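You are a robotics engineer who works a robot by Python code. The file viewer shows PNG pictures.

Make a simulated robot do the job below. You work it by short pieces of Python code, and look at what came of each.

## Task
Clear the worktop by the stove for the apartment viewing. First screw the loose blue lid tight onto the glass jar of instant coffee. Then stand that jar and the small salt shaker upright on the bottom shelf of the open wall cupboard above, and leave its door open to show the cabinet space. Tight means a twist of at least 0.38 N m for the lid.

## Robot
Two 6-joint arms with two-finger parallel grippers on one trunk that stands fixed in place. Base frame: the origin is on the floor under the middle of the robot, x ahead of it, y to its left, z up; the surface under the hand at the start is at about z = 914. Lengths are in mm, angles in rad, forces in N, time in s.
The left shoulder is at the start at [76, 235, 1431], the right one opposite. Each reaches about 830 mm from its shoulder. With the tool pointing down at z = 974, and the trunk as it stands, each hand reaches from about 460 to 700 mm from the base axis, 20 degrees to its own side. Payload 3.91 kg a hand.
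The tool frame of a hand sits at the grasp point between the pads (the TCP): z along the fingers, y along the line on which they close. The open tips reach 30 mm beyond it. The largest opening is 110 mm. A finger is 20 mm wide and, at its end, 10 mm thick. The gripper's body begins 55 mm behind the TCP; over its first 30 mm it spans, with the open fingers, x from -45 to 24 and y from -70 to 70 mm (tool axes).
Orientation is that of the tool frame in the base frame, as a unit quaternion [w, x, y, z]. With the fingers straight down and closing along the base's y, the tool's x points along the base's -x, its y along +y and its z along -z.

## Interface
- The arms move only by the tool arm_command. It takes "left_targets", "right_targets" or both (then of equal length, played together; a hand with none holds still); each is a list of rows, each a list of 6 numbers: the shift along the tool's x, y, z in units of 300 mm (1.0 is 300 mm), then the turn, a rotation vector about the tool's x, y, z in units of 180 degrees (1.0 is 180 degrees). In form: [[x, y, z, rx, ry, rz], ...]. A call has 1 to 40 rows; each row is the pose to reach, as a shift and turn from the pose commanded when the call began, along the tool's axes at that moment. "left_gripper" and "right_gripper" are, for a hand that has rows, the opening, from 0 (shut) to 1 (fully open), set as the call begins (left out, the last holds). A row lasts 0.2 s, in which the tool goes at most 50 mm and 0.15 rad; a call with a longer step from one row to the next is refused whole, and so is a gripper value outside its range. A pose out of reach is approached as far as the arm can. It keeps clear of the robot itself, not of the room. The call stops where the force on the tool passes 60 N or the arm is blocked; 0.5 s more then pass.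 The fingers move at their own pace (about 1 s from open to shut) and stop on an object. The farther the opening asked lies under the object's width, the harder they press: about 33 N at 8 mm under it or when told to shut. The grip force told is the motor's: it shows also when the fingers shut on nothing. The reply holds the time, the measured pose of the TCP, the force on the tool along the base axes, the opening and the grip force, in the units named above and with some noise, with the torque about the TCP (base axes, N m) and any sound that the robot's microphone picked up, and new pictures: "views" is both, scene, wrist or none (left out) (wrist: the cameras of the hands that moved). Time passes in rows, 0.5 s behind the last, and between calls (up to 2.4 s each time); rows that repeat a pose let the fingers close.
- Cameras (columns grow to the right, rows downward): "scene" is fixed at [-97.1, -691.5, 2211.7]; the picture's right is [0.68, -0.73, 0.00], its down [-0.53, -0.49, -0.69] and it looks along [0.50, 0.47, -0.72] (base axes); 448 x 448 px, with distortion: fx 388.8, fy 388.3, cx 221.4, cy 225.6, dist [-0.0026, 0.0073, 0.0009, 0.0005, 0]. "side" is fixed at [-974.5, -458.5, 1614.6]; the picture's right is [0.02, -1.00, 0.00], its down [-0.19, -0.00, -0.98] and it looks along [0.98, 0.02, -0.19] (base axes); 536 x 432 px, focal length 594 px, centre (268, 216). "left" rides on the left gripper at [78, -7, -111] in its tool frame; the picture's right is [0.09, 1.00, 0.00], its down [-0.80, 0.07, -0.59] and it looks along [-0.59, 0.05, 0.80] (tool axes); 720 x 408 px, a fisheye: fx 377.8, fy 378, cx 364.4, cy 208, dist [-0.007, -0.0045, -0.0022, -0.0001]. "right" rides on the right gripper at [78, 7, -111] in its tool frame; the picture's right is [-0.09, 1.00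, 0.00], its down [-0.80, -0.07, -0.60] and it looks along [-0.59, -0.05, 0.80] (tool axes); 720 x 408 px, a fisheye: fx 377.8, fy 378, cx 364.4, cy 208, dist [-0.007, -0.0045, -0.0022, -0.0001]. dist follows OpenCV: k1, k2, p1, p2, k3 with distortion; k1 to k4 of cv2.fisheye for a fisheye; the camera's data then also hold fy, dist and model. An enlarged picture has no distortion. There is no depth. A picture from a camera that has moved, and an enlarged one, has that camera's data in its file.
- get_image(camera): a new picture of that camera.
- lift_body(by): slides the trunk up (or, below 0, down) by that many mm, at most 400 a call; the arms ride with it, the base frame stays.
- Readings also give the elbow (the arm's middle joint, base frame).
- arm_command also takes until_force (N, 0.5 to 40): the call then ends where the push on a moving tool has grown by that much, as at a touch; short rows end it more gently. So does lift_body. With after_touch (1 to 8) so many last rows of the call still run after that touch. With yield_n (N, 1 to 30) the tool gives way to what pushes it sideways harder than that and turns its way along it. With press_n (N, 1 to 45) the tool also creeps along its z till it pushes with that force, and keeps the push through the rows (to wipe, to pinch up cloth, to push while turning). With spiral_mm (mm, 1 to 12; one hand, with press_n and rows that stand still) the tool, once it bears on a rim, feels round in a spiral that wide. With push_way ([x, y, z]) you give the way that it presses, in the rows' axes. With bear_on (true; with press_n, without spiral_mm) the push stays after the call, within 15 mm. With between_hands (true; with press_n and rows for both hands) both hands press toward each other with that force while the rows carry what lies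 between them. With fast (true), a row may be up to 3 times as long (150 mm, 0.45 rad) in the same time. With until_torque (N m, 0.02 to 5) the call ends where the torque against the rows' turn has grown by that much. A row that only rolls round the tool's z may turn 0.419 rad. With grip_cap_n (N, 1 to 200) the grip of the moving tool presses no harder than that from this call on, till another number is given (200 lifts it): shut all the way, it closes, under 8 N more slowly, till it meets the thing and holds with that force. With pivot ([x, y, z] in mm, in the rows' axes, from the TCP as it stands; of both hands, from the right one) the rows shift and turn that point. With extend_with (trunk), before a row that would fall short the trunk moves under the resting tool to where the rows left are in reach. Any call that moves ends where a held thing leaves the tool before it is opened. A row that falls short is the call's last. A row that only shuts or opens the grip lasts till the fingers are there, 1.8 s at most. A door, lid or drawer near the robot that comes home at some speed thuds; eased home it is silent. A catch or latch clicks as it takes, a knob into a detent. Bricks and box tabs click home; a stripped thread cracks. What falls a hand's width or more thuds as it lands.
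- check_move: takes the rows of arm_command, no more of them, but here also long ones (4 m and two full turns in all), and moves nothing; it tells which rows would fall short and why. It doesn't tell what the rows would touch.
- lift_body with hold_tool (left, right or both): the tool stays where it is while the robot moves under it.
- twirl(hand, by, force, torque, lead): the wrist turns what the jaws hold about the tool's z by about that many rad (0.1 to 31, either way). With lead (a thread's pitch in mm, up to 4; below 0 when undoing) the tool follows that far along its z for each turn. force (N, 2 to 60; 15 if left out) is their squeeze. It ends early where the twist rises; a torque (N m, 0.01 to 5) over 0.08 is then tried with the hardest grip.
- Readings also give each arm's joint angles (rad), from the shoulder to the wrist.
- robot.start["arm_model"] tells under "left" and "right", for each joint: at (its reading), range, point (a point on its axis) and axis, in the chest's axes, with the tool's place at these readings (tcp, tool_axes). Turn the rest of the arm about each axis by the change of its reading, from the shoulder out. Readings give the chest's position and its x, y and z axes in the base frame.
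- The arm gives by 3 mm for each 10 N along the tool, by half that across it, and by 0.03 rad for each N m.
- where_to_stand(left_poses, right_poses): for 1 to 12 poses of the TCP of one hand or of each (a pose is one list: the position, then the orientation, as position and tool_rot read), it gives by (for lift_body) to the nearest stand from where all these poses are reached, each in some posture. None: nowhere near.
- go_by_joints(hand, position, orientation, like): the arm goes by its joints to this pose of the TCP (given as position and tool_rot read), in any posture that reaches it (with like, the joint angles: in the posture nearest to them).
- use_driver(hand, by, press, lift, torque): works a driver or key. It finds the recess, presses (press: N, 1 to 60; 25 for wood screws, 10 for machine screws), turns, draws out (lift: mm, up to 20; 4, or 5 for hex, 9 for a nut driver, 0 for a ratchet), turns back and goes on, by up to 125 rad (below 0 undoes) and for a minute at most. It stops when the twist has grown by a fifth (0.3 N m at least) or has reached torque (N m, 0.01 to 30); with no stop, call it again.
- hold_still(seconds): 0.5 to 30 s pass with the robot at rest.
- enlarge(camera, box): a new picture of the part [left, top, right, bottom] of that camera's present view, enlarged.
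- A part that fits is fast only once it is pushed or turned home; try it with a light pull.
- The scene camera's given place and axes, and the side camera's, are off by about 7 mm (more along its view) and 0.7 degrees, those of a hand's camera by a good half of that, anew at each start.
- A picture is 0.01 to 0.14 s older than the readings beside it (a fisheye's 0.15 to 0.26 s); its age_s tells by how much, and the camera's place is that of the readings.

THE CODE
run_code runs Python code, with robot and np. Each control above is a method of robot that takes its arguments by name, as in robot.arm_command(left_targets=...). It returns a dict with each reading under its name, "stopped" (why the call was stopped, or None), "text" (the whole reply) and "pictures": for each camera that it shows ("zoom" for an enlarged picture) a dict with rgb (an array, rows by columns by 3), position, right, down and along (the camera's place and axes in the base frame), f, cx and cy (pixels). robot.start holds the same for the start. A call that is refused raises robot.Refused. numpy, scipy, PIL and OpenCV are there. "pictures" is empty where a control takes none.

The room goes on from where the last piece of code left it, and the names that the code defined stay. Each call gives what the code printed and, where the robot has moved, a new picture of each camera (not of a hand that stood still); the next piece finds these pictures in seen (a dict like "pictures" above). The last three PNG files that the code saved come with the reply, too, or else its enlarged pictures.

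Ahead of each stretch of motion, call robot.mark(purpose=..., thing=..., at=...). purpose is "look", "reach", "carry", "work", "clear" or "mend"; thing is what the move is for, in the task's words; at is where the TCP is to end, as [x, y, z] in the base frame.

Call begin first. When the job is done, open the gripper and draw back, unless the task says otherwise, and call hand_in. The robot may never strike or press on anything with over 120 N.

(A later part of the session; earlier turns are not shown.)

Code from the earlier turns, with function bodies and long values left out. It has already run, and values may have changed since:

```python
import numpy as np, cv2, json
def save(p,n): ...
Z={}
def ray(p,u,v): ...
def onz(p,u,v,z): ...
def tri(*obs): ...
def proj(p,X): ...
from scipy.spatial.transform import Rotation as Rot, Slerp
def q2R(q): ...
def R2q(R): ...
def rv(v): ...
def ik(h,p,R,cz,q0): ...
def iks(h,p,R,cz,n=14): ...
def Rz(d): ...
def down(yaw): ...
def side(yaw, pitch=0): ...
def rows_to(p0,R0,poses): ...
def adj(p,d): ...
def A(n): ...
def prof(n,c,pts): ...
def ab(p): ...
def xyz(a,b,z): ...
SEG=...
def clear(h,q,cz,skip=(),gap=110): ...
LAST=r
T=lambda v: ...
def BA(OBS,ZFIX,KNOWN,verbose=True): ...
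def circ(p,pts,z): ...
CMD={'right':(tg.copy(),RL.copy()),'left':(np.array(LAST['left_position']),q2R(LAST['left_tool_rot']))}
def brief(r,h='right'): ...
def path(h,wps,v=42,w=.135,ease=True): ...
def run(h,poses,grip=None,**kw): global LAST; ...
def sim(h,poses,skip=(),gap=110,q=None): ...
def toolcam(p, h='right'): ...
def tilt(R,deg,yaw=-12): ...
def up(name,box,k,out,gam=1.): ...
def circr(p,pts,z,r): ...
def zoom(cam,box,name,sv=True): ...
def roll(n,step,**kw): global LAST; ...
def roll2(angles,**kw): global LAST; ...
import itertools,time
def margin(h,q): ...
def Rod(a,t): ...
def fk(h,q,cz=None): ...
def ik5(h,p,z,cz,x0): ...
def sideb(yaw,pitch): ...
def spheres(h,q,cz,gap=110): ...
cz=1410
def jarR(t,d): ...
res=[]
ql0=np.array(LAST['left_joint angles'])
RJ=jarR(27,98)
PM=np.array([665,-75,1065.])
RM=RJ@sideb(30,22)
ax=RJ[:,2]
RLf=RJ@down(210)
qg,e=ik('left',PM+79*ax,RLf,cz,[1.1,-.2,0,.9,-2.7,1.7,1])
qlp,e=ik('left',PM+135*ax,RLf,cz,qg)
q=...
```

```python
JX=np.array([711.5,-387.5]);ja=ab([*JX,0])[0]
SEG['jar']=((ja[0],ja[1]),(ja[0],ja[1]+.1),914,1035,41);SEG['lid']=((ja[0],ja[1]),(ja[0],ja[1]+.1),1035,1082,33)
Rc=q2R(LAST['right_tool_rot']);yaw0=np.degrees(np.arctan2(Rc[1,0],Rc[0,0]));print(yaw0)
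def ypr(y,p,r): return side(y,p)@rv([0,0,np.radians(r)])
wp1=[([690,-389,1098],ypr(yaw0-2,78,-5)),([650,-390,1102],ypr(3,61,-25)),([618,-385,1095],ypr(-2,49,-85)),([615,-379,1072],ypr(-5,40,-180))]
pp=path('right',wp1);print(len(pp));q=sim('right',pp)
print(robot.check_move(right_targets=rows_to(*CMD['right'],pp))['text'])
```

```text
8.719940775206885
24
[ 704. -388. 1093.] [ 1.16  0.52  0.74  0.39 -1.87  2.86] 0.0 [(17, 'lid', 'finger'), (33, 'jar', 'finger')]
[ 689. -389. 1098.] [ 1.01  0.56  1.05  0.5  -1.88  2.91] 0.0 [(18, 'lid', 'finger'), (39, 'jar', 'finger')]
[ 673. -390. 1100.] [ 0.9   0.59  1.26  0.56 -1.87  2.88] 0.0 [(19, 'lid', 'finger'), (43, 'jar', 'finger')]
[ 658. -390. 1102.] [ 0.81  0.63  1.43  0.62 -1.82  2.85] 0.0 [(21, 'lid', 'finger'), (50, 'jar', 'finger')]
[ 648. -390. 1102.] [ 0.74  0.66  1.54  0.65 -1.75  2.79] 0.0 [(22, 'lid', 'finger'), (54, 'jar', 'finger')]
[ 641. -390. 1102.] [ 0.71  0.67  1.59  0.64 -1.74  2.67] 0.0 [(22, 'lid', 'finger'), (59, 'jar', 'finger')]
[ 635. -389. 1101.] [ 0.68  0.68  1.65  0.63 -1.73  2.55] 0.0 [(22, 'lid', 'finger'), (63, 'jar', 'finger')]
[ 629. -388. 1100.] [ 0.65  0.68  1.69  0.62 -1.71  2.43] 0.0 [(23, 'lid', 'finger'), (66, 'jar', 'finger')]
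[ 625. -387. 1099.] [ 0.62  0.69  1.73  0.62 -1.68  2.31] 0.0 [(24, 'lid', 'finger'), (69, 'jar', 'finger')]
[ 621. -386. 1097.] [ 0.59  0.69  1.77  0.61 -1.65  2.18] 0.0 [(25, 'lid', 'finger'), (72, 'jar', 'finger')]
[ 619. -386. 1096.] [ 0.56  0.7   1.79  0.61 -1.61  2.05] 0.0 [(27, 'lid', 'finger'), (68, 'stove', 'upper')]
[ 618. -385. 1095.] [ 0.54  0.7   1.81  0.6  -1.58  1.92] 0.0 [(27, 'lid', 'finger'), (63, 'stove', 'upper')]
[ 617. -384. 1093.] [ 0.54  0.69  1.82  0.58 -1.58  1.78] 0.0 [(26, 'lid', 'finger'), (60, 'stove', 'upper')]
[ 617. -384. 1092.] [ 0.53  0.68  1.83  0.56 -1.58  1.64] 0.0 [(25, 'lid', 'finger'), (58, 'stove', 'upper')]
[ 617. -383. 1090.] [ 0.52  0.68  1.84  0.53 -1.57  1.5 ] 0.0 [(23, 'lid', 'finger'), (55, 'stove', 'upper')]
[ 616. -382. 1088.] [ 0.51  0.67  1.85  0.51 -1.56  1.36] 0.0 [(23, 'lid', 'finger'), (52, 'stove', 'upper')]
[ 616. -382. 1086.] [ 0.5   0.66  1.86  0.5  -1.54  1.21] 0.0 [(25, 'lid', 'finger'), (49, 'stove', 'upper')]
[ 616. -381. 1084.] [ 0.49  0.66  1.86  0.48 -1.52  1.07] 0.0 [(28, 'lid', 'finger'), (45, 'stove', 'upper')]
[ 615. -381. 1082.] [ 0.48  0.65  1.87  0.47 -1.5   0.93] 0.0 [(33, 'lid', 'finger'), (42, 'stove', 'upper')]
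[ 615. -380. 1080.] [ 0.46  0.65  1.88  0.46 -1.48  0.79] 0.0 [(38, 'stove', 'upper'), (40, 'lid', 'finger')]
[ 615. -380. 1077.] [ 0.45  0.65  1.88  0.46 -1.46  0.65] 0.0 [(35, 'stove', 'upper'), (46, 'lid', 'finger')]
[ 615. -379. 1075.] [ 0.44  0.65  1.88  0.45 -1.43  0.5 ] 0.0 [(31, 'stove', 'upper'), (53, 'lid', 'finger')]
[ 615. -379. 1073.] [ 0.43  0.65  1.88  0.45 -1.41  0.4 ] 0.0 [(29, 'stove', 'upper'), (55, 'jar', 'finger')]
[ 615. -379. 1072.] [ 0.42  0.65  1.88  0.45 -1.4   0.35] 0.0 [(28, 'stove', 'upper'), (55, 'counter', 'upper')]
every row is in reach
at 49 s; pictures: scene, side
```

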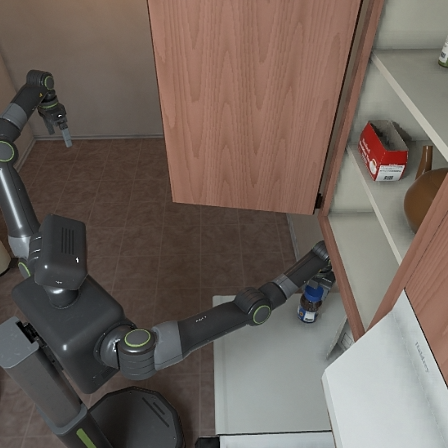

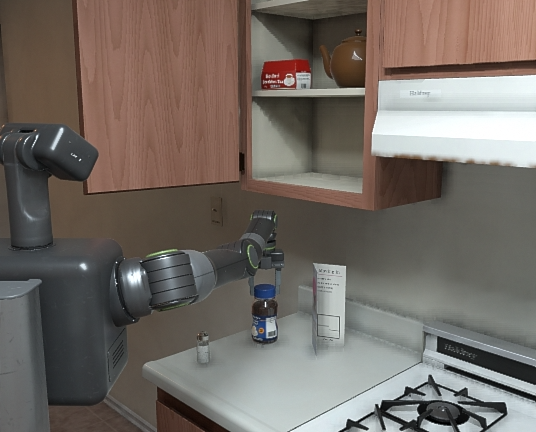

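```python
robot.mark(purpose='clear',thing='blue lid',at=[712,-388,1089])
r=roll2([0,0,0,0,0],press_n=1)
if r['right_contact_force'][2]<9:
    CMD['right']=(np.array(r['right_position'])-[0,0,.5*r['right_contact_force'][2]],down(150-np.degrees(3.9+1.72)))
    robot.mark(purpose='reach',thing='glass jar of instant coffee',at=[712,-387,1011])
    wp1[-1]=([618,-379,1078],ypr(-5,41,-180))
    pp=[CMD['right']]*2+path('right',wp1)
    run('right',pp,grip=1)
```

```text
t 50.1 stopped None | pos [712.6, -387.7, 1088.4] F [0.3, 2.1, 1.7] M [0.19, -0.21, 0.04] gap 64.6 grip 32.6 q [1.269, 0.499, 0.0, 0.499, 0.332, -1.819, 2.838] chest [5.4, 3.2, 1273.3] toolz [ 0.004  0.002 -1.   ]
right joints allow a turn about the tool's z of: [0.175, -5.76]
t 57.2 stopped None | pos [618.9, -380.4, 1077.2] F [-0.3, -0.5, 0.2] M [0.0, -0.05, -0.01] gap 109.4 grip 0.0 q [0.447, 0.658, 0.0, 1.878, 0.476, -1.431, 0.356] chest [4.2, -0.1, 1272.5] toolz [ 0.752 -0.066 -0.656]
right joints allow a turn about the tool's z of: [2.618, -3.316]
at 57 s; pictures: scene, right, left, side
```

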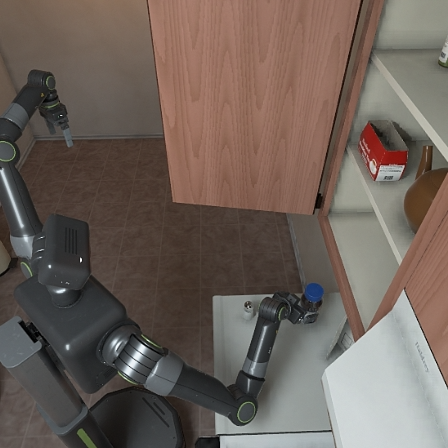

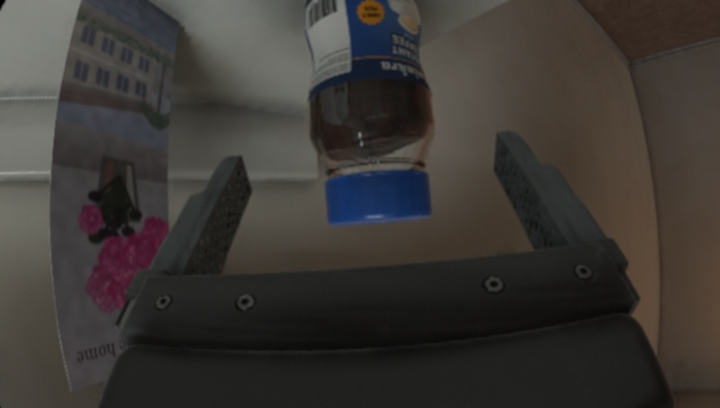

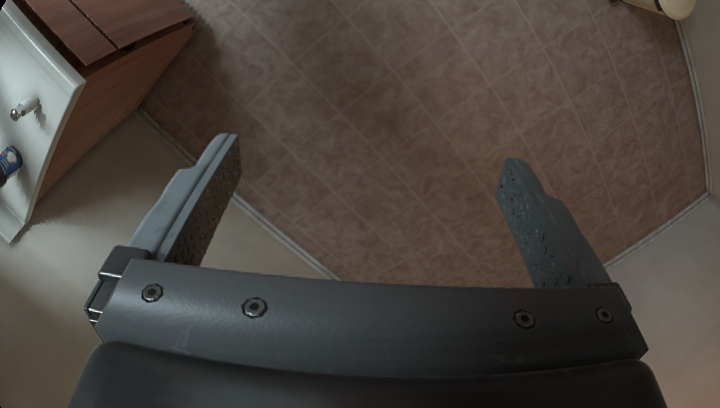

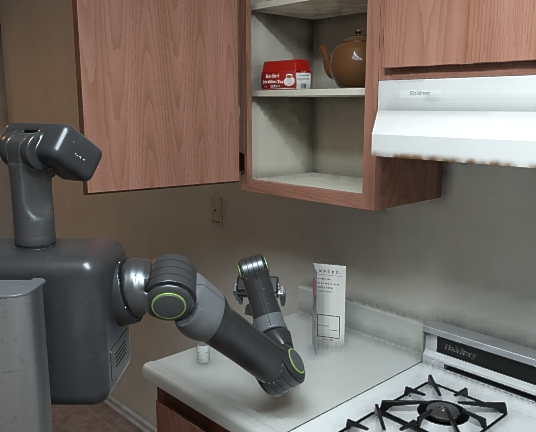

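```python
robot.mark(purpose='reach',thing='glass jar of instant coffee',at=[712,-387,1011])
r=robot.lift_body(by=137,hold_tool='right');LAST=r;brief(r)
zoom('right',[270,30,470,240],'r12');zoom('scene',[296,274,336,314],'c12');
```

```text
t 60.0 stopped None | pos [618.7, -380.1, 1076.9] F [-0.1, -0.3, -0.1] M [-0.01, 0.03, 0.02] gap 109.4 grip 0.1 q [0.271, 0.483, 0.0, 1.681, 0.33, -1.091, 0.225] chest [3.5, 2.0, 1411.1] toolz [ 0.752 -0.066 -0.656]
at 60 s; pictures: scene, left, side, r12.png, c12.png
```

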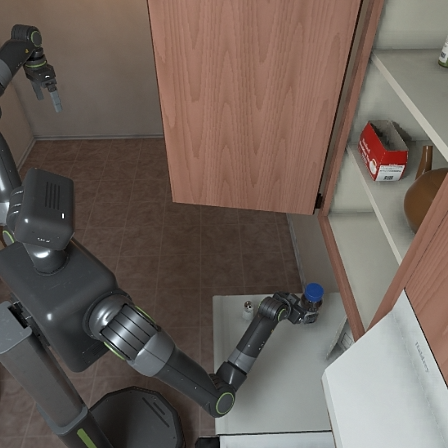

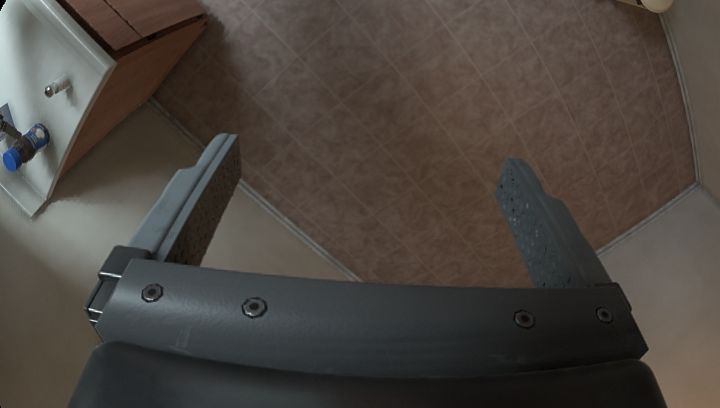

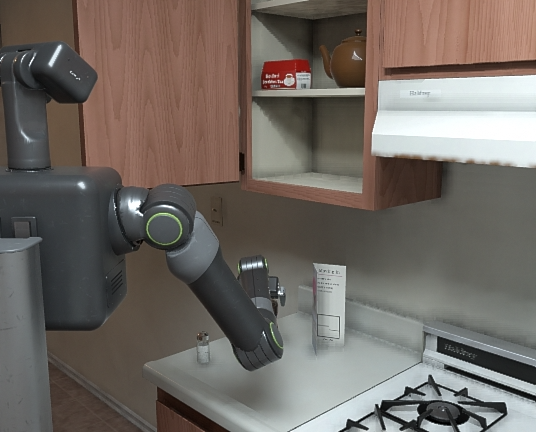

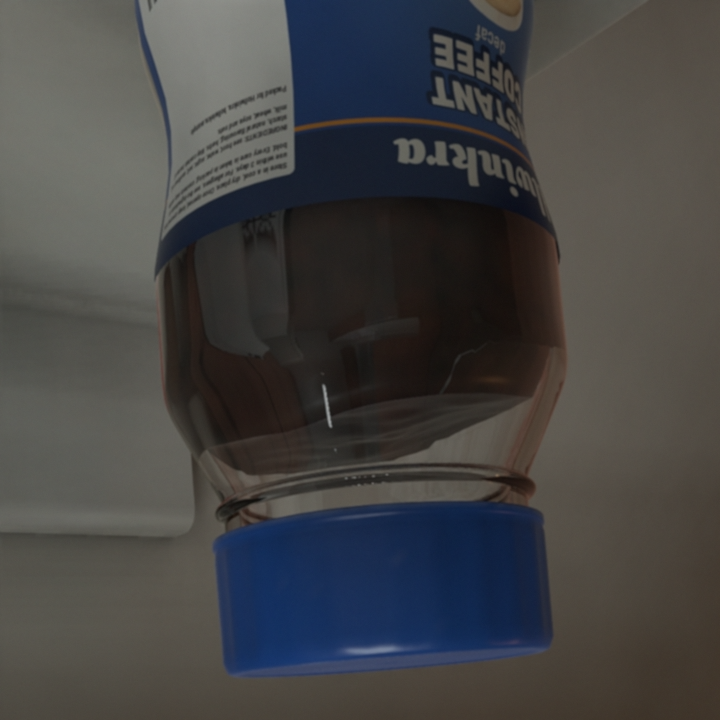

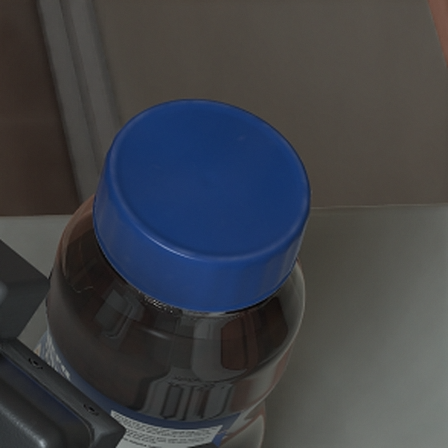

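```python
print(tri((A('r12'),388,658),(A('c12'),208,176)))
print(prof('r12',np.array([712,-387.5,0]),[(157,563,310)]))
for u,v in[(157,275),(166,402),(559,260),(568,365)]:
    o,d=ray(A('r12'),u,v);t=((JX-o[:2])@d[:2])/(d[:2]@d[:2]);print((o+t*d).round(1))
CMD['right']=(np.array(LAST['right_position']),CMD['right'][1])
PG=np.array([712,-387.5,1011.]);RG=sideb(-5,22)
pp=path('right',[([660,-383,1032],sideb(-5,28)),(PG,RG)],v=30);q=sim('right',pp)
```

```text
(array([ 712.9, -387.1, 1077.5]), [0.7, 0.7])
[(92.2, 78.8)]
[ 700.7 -425.6  999.3]
[ 700.8 -425.5 1024.7]
[ 708.7 -348.  1003.8]
[ 708.7 -348.2 1024.5]
[ 628. -381. 1062.] [ 0.26  0.45  1.6   0.3  -0.95  0.2 ] 0.0 [(42, 'jar', 'finger'), (47, 'lid', 'finger')]
[ 651. -382. 1038.] [ 0.27  0.4   1.46  0.25 -0.7   0.17] 0.0 [(24, 'jar', 'finger'), (32, 'lid', 'finger')]
[ 678. -384. 1022.] [ 0.33  0.37  1.28  0.25 -0.5   0.13] 0.0 [(12, 'jar', 'finger'), (27, 'lid', 'finger')]
[ 700. -386. 1014.] [ 0.39  0.36  1.14  0.27 -0.38  0.09] 0.0 [(10, 'jar', 'finger'), (14, 'lid', 'body')]
[ 712. -388. 1011.] [ 0.42  0.35  1.06  0.29 -0.31  0.06] 0.0 [(4, 'jar', 'body'), (4, 'lid', 'body')]
at 60 s; pictures: none, as the robot has not moved
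```

```python
JX=np.array([712.7,-387.3]);RG=sideb(-5,20);PG=np.r_[JX,1016]-12*(Rz(-5)@[1,0,0])
robot.mark(purpose='reach',thing='glass jar of instant coffee',at=PG.tolist())
run('right',path('right',[([655,-382.5,1036],sideb(-5,27)),(PG,RG)],v=30))
run('right',[CMD['right']],grip=0)
zoom('right',[240,40,500,300],'r13');zoom('scene',[274,268,349,343],'c13');
```

```text
t 61.3 stopped None | pos [701.1, -386.2, 1014.7] F [0.5, -0.3, -0.1] M [0.02, -0.02, 0.01] gap 109.4 grip 0.0 q [0.368, 0.356, 0.0, 1.143, 0.265, -0.3, 0.091] chest [5.0, 1.1, 1410.3] toolz [ 0.937 -0.081 -0.34 ]
right joints allow a turn about the tool's z of: [2.967, -3.142]
t 63.1 stopped None | pos [702.4, -386.6, 1014.8] F [-1.6, 1.7, -0.1] M [0.05, 0.01, 0.02] gap 79.0 grip 33.3 q [0.372, 0.356, 0.0, 1.141, 0.248, -0.305, 0.103] chest [4.6, 1.3, 1410.0] toolz [ 0.936 -0.083 -0.342]
right joints allow a turn about the tool's z of: [2.967, -3.142]
at 63 s; pictures: scene, right, side, r13.png, c13.png
```

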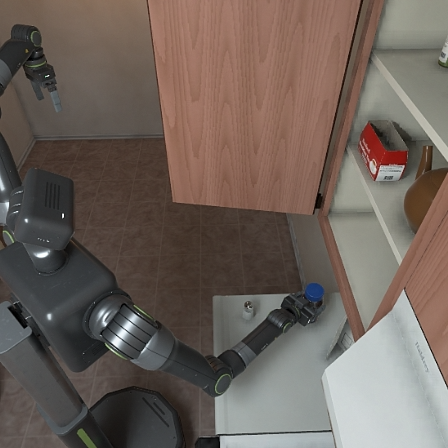

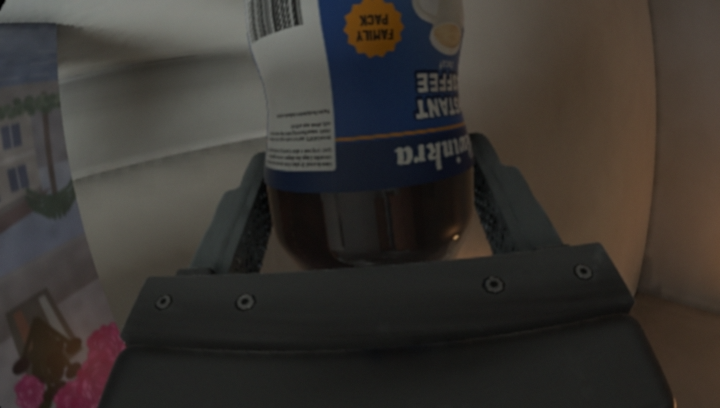

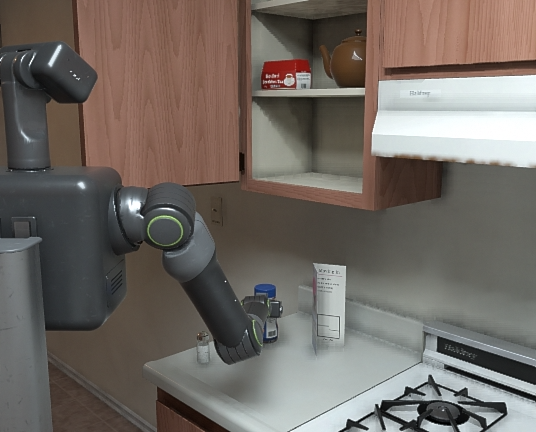

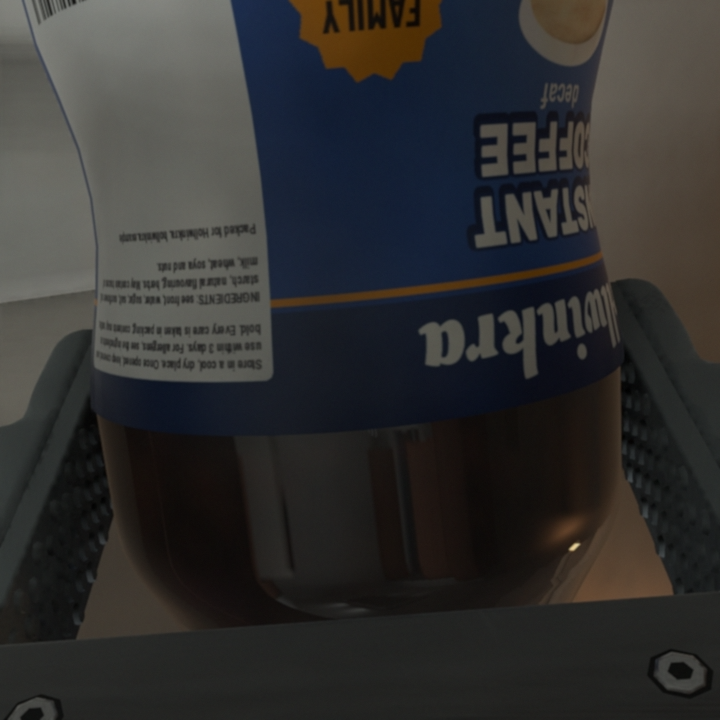

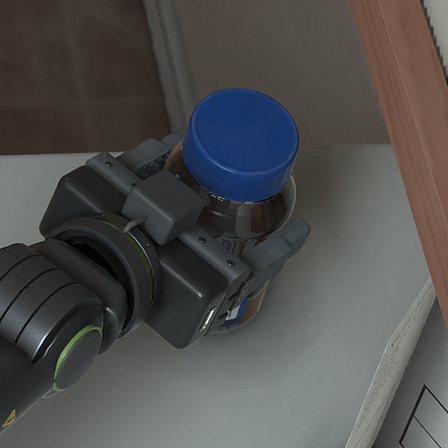

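```python
cz=1410
JOFF=RG.T@(11*(Rz(-5)@[1,0,0]));JAX=RG.T@np.array([0,0,1.])
RJ=jarR(27,98);PJ=np.array([670,-75,1068.]);RM=RJ@sideb(30,20);ax=RJ[:,2];PM=PJ-RM@JOFF
RLf=RJ@down(225);PLp=PJ+130*ax
qlp,e=ik('left',PLp,RLf,cz,qlp);print(qlp,e)
ql0=np.array(LAST['left_joint angles']);qm=ql0+(qlp-ql0)*.57;tm,Rm,_=fk('left',qm,cz);Rm=Rot.from_matrix(Rm).as_matrix();print(tm)
robot.mark(purpose='reach',thing='blue lid',at=(PJ+75*ax).tolist())
r=robot.go_by_joints(hand='left',position=tm.tolist(),orientation=R2q(Rm),like=qm.tolist());LAST=r;brief(r,'left');CMD['left']=(tm,Rm)
def pathn(h,wps,n):
    v=48
    while True:
        p=path(h,wps,v=v,w=.135*v/48)
        if len(p)>=n: return p
        v*=.985
pl=path('left',[([610,330,1160],RLf),(PLp,RLf)],v=42)
pr=pathn('right',[(PG+[-3,12,40],sideb(-3,20)),([680,-250,1072],jarR(10,98)@sideb(14,20)),(PM,RM)],len(pl)-4);pr+= [pr[-1]]*(len(pl)-len(pr))
sim('left',pl,('jar','lid'));sim('right',pr,('jar','lid'),80)
print(robot.check_move(left_targets=rows_to(*CMD['left'],pl),right_targets=rows_to(*CMD['right'],pr))['text'])
```

```text
[ 1.052 -0.092  0.     1.006 -2.637  1.764  1.25 ] 3.6526095872941874e-12
[ 499.478  563.612 1132.183]
t 66.6 stopped None | pos [501.9, 566.3, 1129.7] F [-0.1, 0.2, -0.1] M [0.0, -0.02, 0.03] gap 110.0 grip 0.0 q [0.492, 1.04, 0.0, 0.983, -1.761, 1.81, 1.88] chest [4.2, 0.7, 1410.1] toolz [ 0.063 -0.453 -0.889]

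[ 506.  557. 1134.] [ 0.52  1.02  0.97 -1.79  1.82  1.83] 0.0 [(346, 'door', 'upper'), (605, 'counter', 'finger')]
[ 519.  542. 1136.] [ 0.55  0.99  0.99 -1.81  1.83  1.73] 0.0 [(346, 'door', 'upper'), (596, 'counter', 'finger')]
[ 531.  525. 1139.] [ 0.57  0.96  1.01 -1.84  1.83  1.63] 0.0 [(345, 'door', 'upper'), (585, 'counter', 'finger')]
[ 543.  505. 1142.] [ 0.59  0.92  1.04 -1.86  1.84  1.55] 0.0 [(343, 'door', 'upper'), (572, 'counter', 'finger')]
[ 555.  483. 1144.] [ 0.61  0.88  1.08 -1.89  1.85  1.46] 0.0 [(341, 'door', 'upper'), (558, 'counter', 'finger')]
[ 566.  460. 1147.] [ 0.63  0.84  1.11 -1.92  1.85  1.38] 0.0 [(337, 'door', 'upper'), (542, 'counter', 'finger')]
[ 576.  435. 1150.] [ 0.65  0.8   1.15 -1.95  1.86  1.3 ] 0.0 [(333, 'door', 'upper'), (520, 'counter', 'finger')]
[ 586.  408. 1152.] [ 0.67  0.75  1.18 -1.98  1.87  1.22] 0.0 [(328, 'door', 'upper'), (495, 'counter', 'finger')]
[ 595.  381. 1155.] [ 0.7   0.69  1.21 -2.02  1.88  1.13] 0.0 [(321, 'door', 'upper'), (470, 'counter', 'finger')]
[ 604.  352. 1158.] [ 0.72  0.64  1.24 -2.06  1.9   1.04] 0.0 [(313, 'door', 'upper'), (445, 'counter', 'finger')]
[ 612.  322. 1161.] [ 0.74  0.58  1.26 -2.1   1.91  0.99] 0.0 [(298, 'door', 'body'), (422, 'counter', 'finger')]
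[ 620.  290. 1164.] [ 0.77  0.51  1.27 -2.16  1.92  1.03] 0.0 [(275, 'door', 'body'), (402, 'counter', 'finger')]
[ 627.  254. 1166.] [ 0.79  0.43  1.28 -2.22  1.92  1.08] 0.0 [(252, 'door', 'body'), (382, 'counter', 'finger')]
[ 634.  215. 1169.] [ 0.82  0.35  1.29 -2.28  1.93  1.11] 0.0 [(230, 'door', 'body'), (362, 'counter', 'finger')]
[ 640.  173. 1172.] [ 0.85  0.26  1.27 -2.36  1.92  1.15] 0.0 [(199, 'door', 'fore'), (333, 'counter', 'finger')]
[ 646.  129. 1175.] [ 0.89  0.17  1.24 -2.43  1.91  1.17] 0.0 [(165, 'door', 'fore'), (305, 'counter', 'finger')]
[ 652.   83. 1178.] [ 0.93  0.08  1.19 -2.51  1.88  1.2 ] 0.0 [(131, 'door', 'fore'), (280, 'counter', 'finger')]
[ 657.   35. 1181.] [ 0.98 -0.01  1.12 -2.58  1.84  1.22] 0.0 [(99, 'door', 'fore'), (259, 'counter', 'finger')]
[ 660.    1. 1183.] [ 1.03 -0.06  1.05 -2.62  1.79  1.24] 0.0 [(79, 'door', 'fore'), (249, 'counter', 'finger')]
[ 662.  -17. 1184.] [ 1.05 -0.09  1.01 -2.64  1.76  1.25] 0.0 [(70, 'door', 'fore'), (245, 'counter', 'finger')]
[ 700. -384. 1030.] [ 0.37  0.36  1.19  0.26 -0.35  0.1 ] 0.0 [(48, 'counter', 'cam'), (83, 'lf1', 'body')]
[ 698. -377. 1053.] [ 0.36  0.37  1.28  0.27 -0.43  0.1 ] 0.0 [(71, 'counter', 'cam'), (89, 'lf1', 'body')]
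[ 696. -365. 1060.] [ 0.36  0.37  1.32  0.32 -0.46  0.02] 0.0 [(78, 'counter', 'cam'), (85, 'shaker', 'cam')]
[ 693. -346. 1065.] [ 0.35  0.35  1.36  0.36 -0.48 -0.07] 0.0 [(77, 'shaker', 'cam'), (82, 'counter', 'cam')]
[ 689. -321. 1068.] [ 0.34  0.31  1.4   0.37 -0.52 -0.16] 0.0 [(63, 'shaker', 'cam'), (86, 'counter', 'cam')]
[ 686. -294. 1070.] [ 0.33  0.27  1.44  0.38 -0.55 -0.24] 0.0 [(48, 'shaker', 'cam'), (89, 'counter', 'cam')]
[ 682. -268. 1072.] [ 0.33  0.22  1.47  0.38 -0.58 -0.32] 0.0 [(34, 'shaker', 'cam'), (91, 'counter', 'cam')]
[ 679. -243. 1072.] [ 0.33  0.18  1.49  0.38 -0.61 -0.4 ] 0.0 [(23, 'shaker', 'cam'), (93, 'counter', 'cam')]
[ 676. -220. 1072.] [ 0.33  0.13  1.51  0.35 -0.65 -0.45] 0.0 [(16, 'shaker', 'cam'), (95, 'counter', 'cam')]
[ 673. -197. 1072.] [ 0.33  0.08  1.52  0.31 -0.68 -0.51] 0.0 [(13, 'shaker', 'cam'), (98, 'counter', 'cam')]
[ 671. -174. 1072.] [ 0.34  0.03  1.53  0.27 -0.71 -0.56] 0.0 [(15, 'shaker', 'cam'), (101, 'counter', 'cam')]
[ 668. -151. 1072.] [ 0.34 -0.02  1.53  0.24 -0.74 -0.62] 0.0 [(19, 'shaker', 'cam'), (104, 'counter', 'cam')]
[ 665. -128. 1071.] [ 0.35 -0.07  1.53  0.2  -0.76 -0.68] 0.0 [(24, 'shaker', 'cam'), (108, 'counter', 'cam')]
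[ 663. -105. 1071.] [ 0.35 -0.12  1.52  0.15 -0.78 -0.73] 0.0 [(33, 'shaker', 'cam'), (111, 'counter', 'cam')]
[ 661.  -88. 1070.] [ 0.36 -0.16  1.52  0.12 -0.8  -0.77] 0.0 [(41, 'shaker', 'cam'), (113, 'counter', 'cam')]
[ 660.  -80. 1070.] [ 0.36 -0.18  1.51  0.11 -0.8  -0.78] 0.0 [(46, 'shaker', 'cam'), (114, 'counter', 'cam')]
[ 660.  -80. 1070.] [ 0.36 -0.18  1.51  0.11 -0.8  -0.78] 0.0 [(46, 'shaker', 'cam'), (114, 'counter', 'cam')]
[ 660.  -80. 1070.] [ 0.36 -0.18  1.51  0.11 -0.8  -0.78] 0.0 [(46, 'shaker', 'cam'), (114, 'counter', 'cam')]
[ 660.  -80. 1070.] [ 0.36 -0.18  1.51  0.11 -0.8  -0.78] 0.0 [(46, 'shaker', 'cam'), (114, 'counter', 'cam')]
[ 660.  -80. 1070.] [ 0.36 -0.18  1.51  0.11 -0.8  -0.78] 0.0 [(46, 'shaker', 'cam'), (114, 'counter', 'cam')]
every row is in reach
at 67 s; pictures: scene, left, side
```

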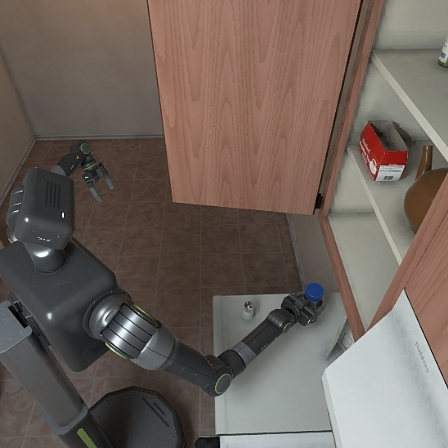

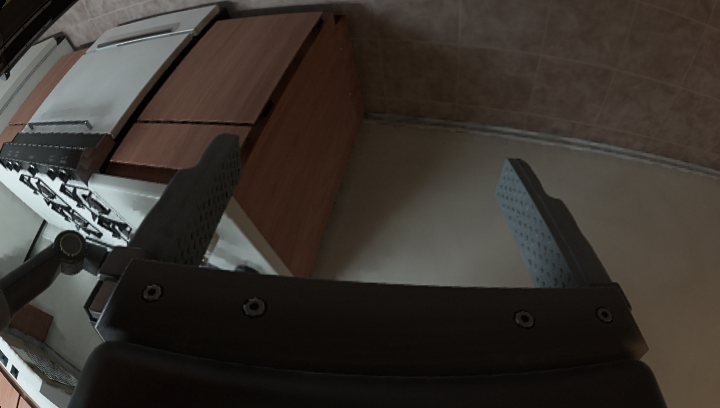

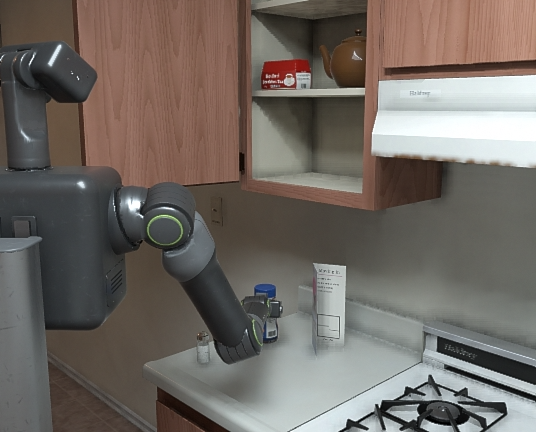

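```python
pr=pathn('right',[(PG+[0,14,48],sideb(-3,20)),([697,-235,1098],jarR(10,98)@sideb(15,20)),(PM,RM)],len(pl)-4);pr+= [pr[-1]]*(len(pl)-len(pr))
def minclear(h,poses,skip=(),gap=110):
    q=np.array(LAST[h+'_joint angles']);cz=LAST['chest position'][2];o=[]
    for p,R in poses:
        q,e=ik(h,p,R,cz,q);o.append(clear(h,q,cz,skip,gap)[0])
    return min(o)
mc=minclear('right',pr,('jar','lid'),80);print(mc);assert mc[0]>30
def run2(pl,pr,gl=None,gr=None,**kw):
    global LAST
    a=dict(left_targets=rows_to(*CMD['left'],pl),right_targets=rows_to(*CMD['right'],pr))
    c=robot.check_move(**a)['text'];assert 'every row' in c,c
    if gl is not None:a['left_gripper']=gl
    if gr is not None:a['right_gripper']=gr
    r=robot.arm_command(**a,**kw);LAST=r
    for h,p in(('left',pl),('right',pr)):
        CMD[h]=(np.array(r[h+'_position']),q2R(r[h+'_tool_rot'])) if r['stopped'] else (np.array(p[-1][0],float),p[-1][1]);brief(r,h)
    return r
robot.mark(purpose='carry',thing='glass jar of instant coffee',at=PM.tolist())
run2(pl,pr,gl=.78)
zoom('left',[260,30,470,230],'l14');zoom('right',[240,40,500,300],'r14');zoom('scene',[205,195,305,295],'c14');
```

```text
(36, 'shaker', 'cam')
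t 71.7 stopped None | pos [662.6, -17.1, 1184.7] F [-0.2, -0.3, 0.8] M [0.01, 0.01, 0.01] gap 86.0 grip 0.1 q [1.037, -0.096, 0.0, 1.051, -2.639, 1.785, 1.264] chest [7.8, 0.2, 1410.3] toolz [ 0.063 -0.452 -0.89 ]
left joints allow a turn about the tool's z of: [4.189, -1.745]
right joints allow a turn about the tool's z of: [3.665, -2.094]
t 71.7 stopped None | pos [662.0, -81.0, 1071.4] F [-0.3, 0.1, -4.9] M [0.07, 0.06, -0.02] gap 79.0 grip 33.3 q [0.353, -0.185, 0.0, 1.538, 0.103, -0.815, -0.785] chest [7.8, 0.2, 1410.3] toolz [ 0.841  0.276 -0.466]
left joints allow a turn about the tool's z of: [4.189, -1.745]
right joints allow a turn about the tool's z of: [3.665, -2.094]
at 72 s; pictures: scene, right, left, side, l14.png, r14.png, c14.png
```

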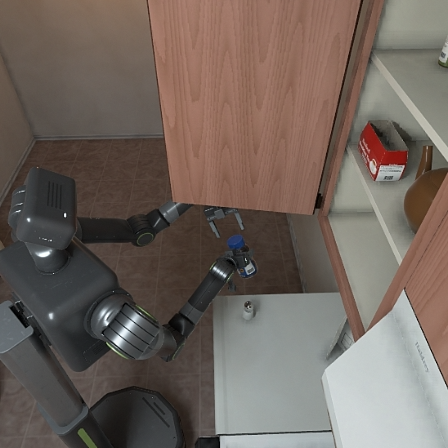

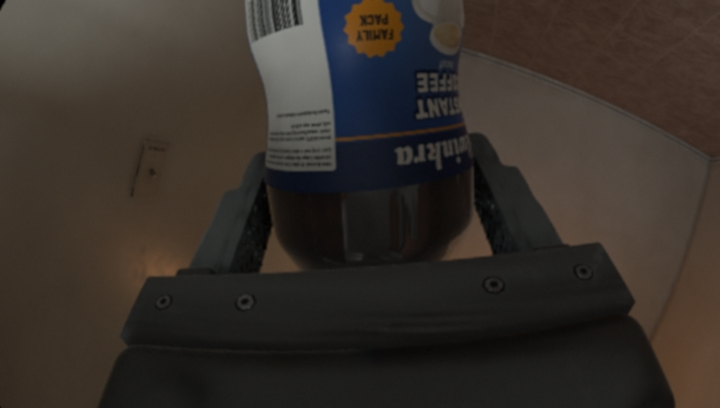

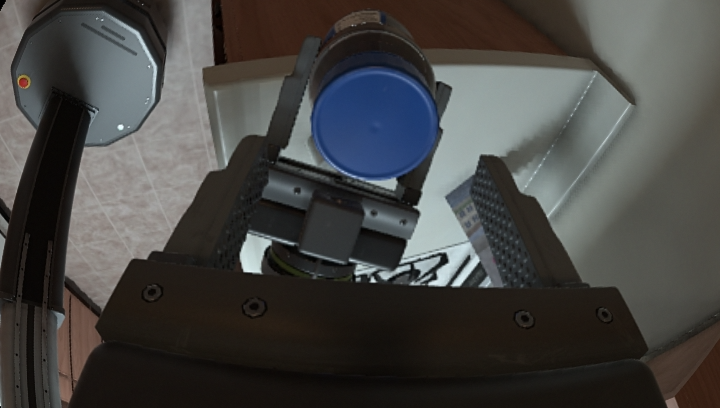

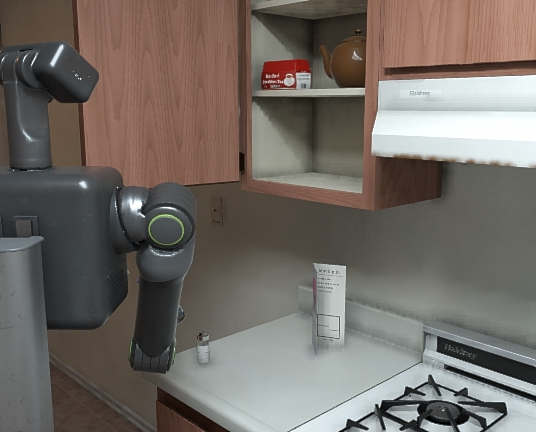

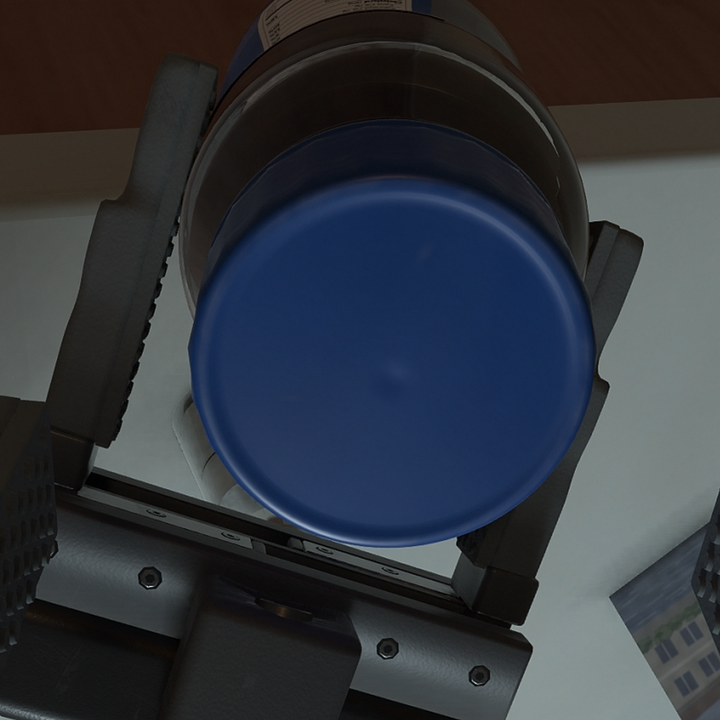

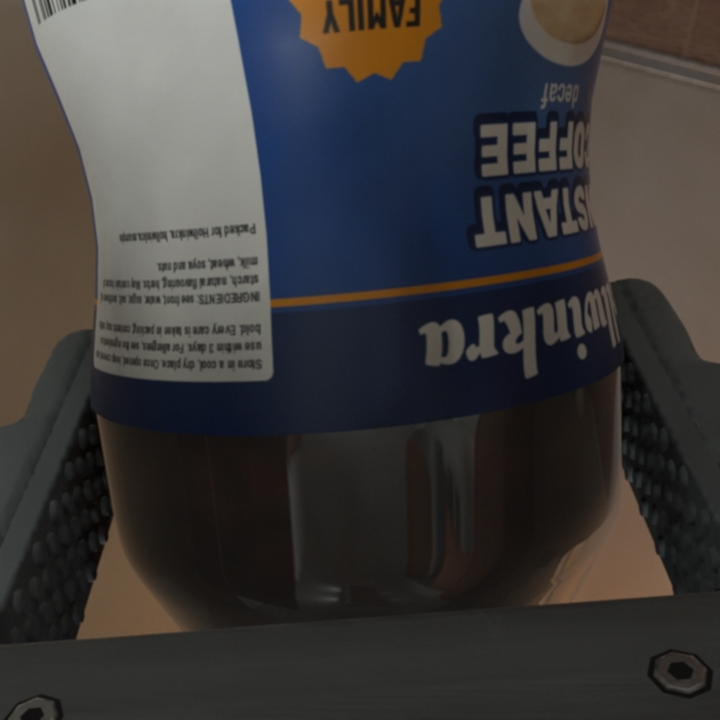

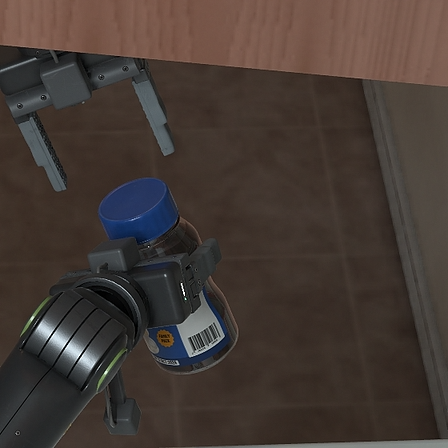

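```python
tc=toolcam(Z['l14'],'left');tf=toolcam(seen['left'],'left')
top=[(188,350),(193,400),(225,466),(290,523),(390,547),(470,531),(540,487),(582,420),(595,360)]
for z in (64,67,70): print(z,circ(tc,top,z),onz(tc,392,381,z-2))
print(circ(tc,[(232,203),(300,144),(390,119),(470,134),(530,180)],91))
print(onz(tf,267,137,31.5),onz(tf,481,155,31.5))
pR=np.array(LAST['right_position']);RR=q2R(LAST['right_tool_rot']);pL=np.array(LAST['left_position']);RLm=q2R(LAST['left_tool_rot'])
print(RLm.T@(pR+RR@(JOFF+63*JAX)-pL),RLm.T@RR@JAX)
```

```text
64 (array([ 1.025,  5.656, 32.435]), np.float64(0.28336110566038997)) [ 1.033  5.652 62.   ]
67 (array([-0.307,  5.873, 32.996]), np.float64(0.28825693277862285)) [-0.314  5.872 65.   ]
70 (array([-1.638,  6.091, 33.556]), np.float64(0.29315280889112927)) [-1.66   6.092 68.   ]
(array([ 0.07 ,  5.874, 33.445]), np.float64(0.22707411497065522))
[  7.166 -41.599  31.5  ] [ 7.4   50.711 31.5  ]
[ 0.282  1.221 66.664] [-0.001  0.006 -1.   ]
at 72 s; pictures: none, as the robot has not moved
```

```python
pc,Rc=CMD['left'];pg=pc+Rc@[0.8,1.2,54.5]
robot.mark(purpose='reach',thing='blue lid',at=pg.tolist())
run('left',path('left',[(pg,Rc)],v=24))
r=run('left',[CMD['left']],grip=0);brief(r)
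if 60<r['left_finger_gap']<67 and np.linalg.norm(r['left_contact_force'])<15:
    robot.mark(purpose='work',thing='blue lid',at=pg.tolist())
    print('before',np.dot(r['left_moment'],ax),np.dot(r['right_moment'],ax))
    r=run('left',[(pg,Rc@rv([0,0,.025*(i+1)])) for i in range(28)],until_torque=.55);brief(r)
    print('after',np.dot(r['left_moment'],ax),np.dot(r['right_moment'],ax))
zoom('left',[240,30,500,290],'l15');zoom('right',[240,40,500,300],'r15');zoom('scene',[205,195,305,295],'c15');
```

```text
t 72.6 stopped None | pos [665.4, -40.6, 1134.3] F [-0.1, -0.7, 0.7] M [0.0, -0.03, 0.0] gap 86.0 grip 0.1 q [1.026, -0.145, 0.0, 0.899, -2.695, 1.634, 1.206] chest [7.6, 0.3, 1410.3] toolz [ 0.062 -0.448 -0.892]
left joints allow a turn about the tool's z of: [4.189, -1.745]
t 74.0 stopped None | pos [666.8, -41.1, 1133.9] F [2.5, -2.1, 0.6] M [-0.06, -0.04, 0.01] gap 64.6 grip 32.7 q [1.026, -0.145, 0.0, 0.897, -2.693, 1.628, 1.208] chest [7.8, 0.1, 1410.3] toolz [ 0.064 -0.449 -0.891]
left joints allow a turn about the tool's z of: [4.189, -1.745]
t 74.0 stopped None | pos [661.1, -81.3, 1071.0] F [-2.9, 2.6, -5.1] M [-0.06, -0.04, 0.07] gap 79.0 grip 32.5 q [0.351, -0.187, 0.0, 1.538, 0.105, -0.813, -0.791] chest [7.8, 0.1, 1410.3] toolz [ 0.842  0.277 -0.463]
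left joints allow a turn about the tool's z of: [4.189, -1.745]
before -0.005281830634970624 0.04817856081633145
t 75.6 stopped stopped in row 4 (left hand): the torque grew by the amount asked; the commanded pose is now the measured one | pos [667.3, -41.5, 1134.2] F [0.9, -1.7, 0.5] M [-0.02, 0.01, -0.01] gap 64.6 grip 32.9 q [1.031, -0.143, 0.0, 0.888, -2.69, 1.628, 1.157] chest [7.9, 0.1, 1410.3] toolz [ 0.062 -0.451 -0.89 ]
left joints allow a turn about the tool's z of: [4.014, -1.745]
stopped in row 4 (left hand): the torque grew by the amount asked; the commanded pose is now the measured one
t 75.6 stopped stopped in row 4 (left hand): the torque grew by the amount asked; the commanded pose is now the measured one | pos [661.3, -81.4, 1071.3] F [-0.6, 1.4, -5.1] M [0.0, 0.04, 0.06] gap 79.0 grip 32.9 q [0.349, -0.192, 0.0, 1.538, 0.084, -0.805, -0.775] chest [7.9, 0.1, 1410.3] toolz [ 0.846  0.267 -0.461]
left joints allow a turn about the tool's z of: [4.014, -1.745]
stopped in row 4 (left hand): the torque grew by the amount asked; the commanded pose is now the measured one
after -0.003150676974739414 0.07144328326746612
at 76 s; pictures: scene, left, side, l15.png, r15.png, c15.png
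```

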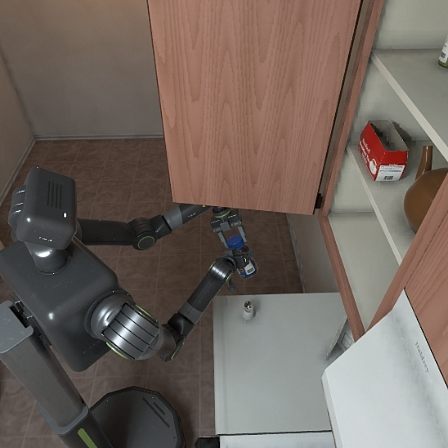

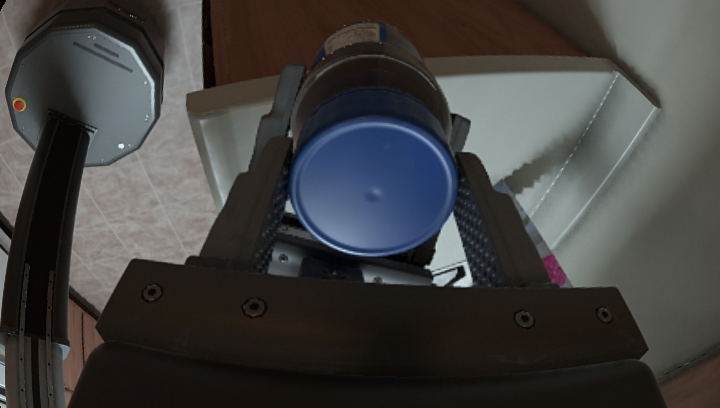

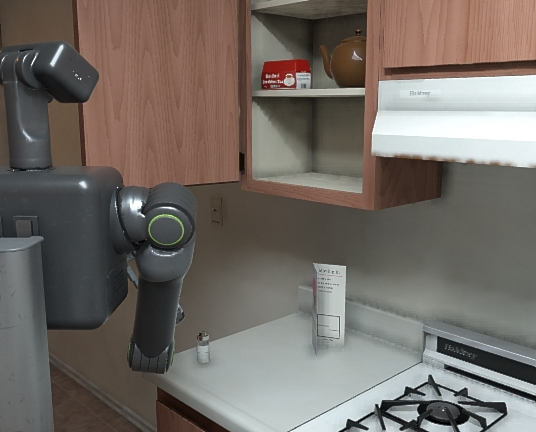

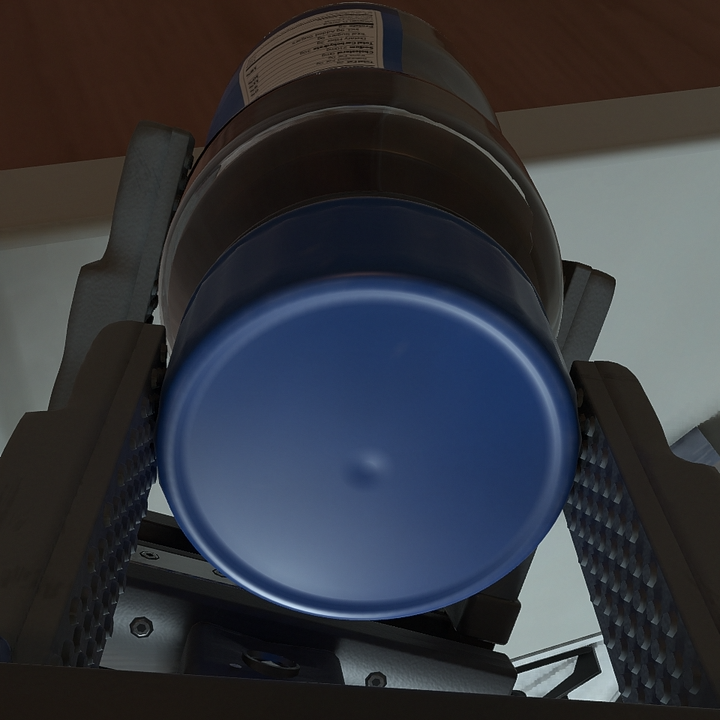

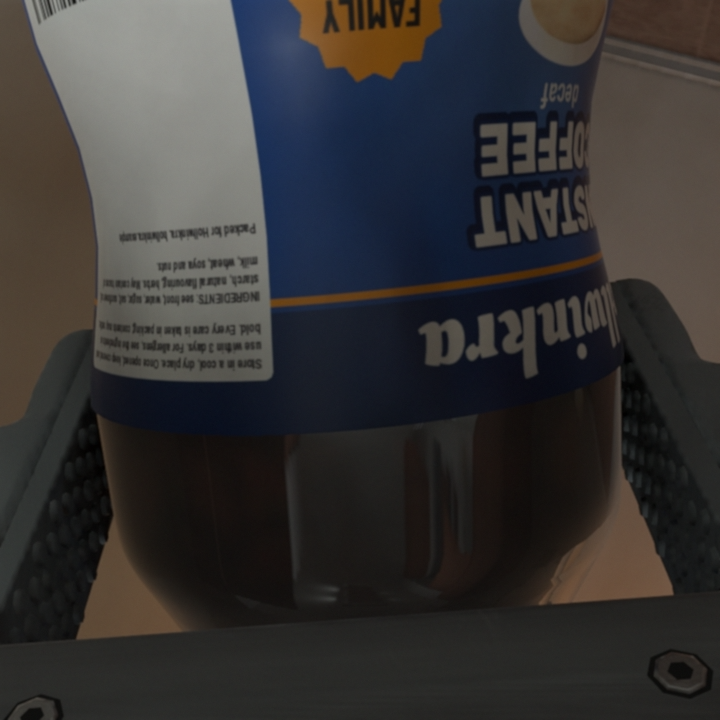

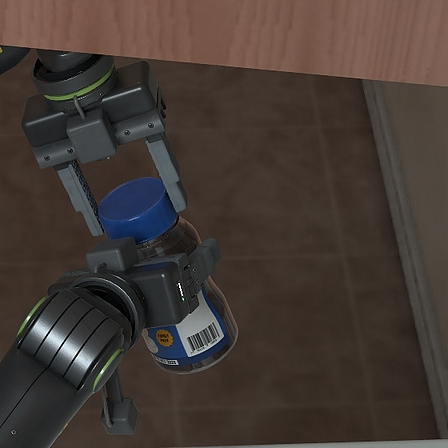

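```python
pc,Rc=CMD['left']
r=run('left',[(pc,Rc@rv([0,0,a])) for a in (.025,.045,.058,.058,.058)],until_torque=.9);brief(r)
print('steady twist',np.dot(r['left_moment'],ax),np.dot(r['right_moment'],ax))
```

```text
t 77.5 stopped None | pos [667.1, -41.6, 1133.9] F [-0.1, -0.8, 0.6] M [-0.12, 0.3, 0.46] gap 64.6 grip 32.5 q [1.03, -0.145, 0.0, 0.89, -2.69, 1.627, 1.121] chest [7.8, 0.1, 1410.3] toolz [ 0.061 -0.452 -0.89 ]
left joints allow a turn about the tool's z of: [4.014, -1.92]
t 77.5 stopped None | pos [661.0, -81.5, 1070.9] F [-0.4, 2.2, -4.9] M [0.0, -0.3, -0.42] gap 79.0 grip 32.5 q [0.344, -0.201, 0.0, 1.538, 0.059, -0.787, -0.761] chest [7.8, 0.1, 1410.3] toolz [ 0.855  0.251 -0.453]
left joints allow a turn about the tool's z of: [4.014, -1.92]
steady twist 0.552316681626499 -0.5090944287803448
at 78 s; pictures: scene, side
```

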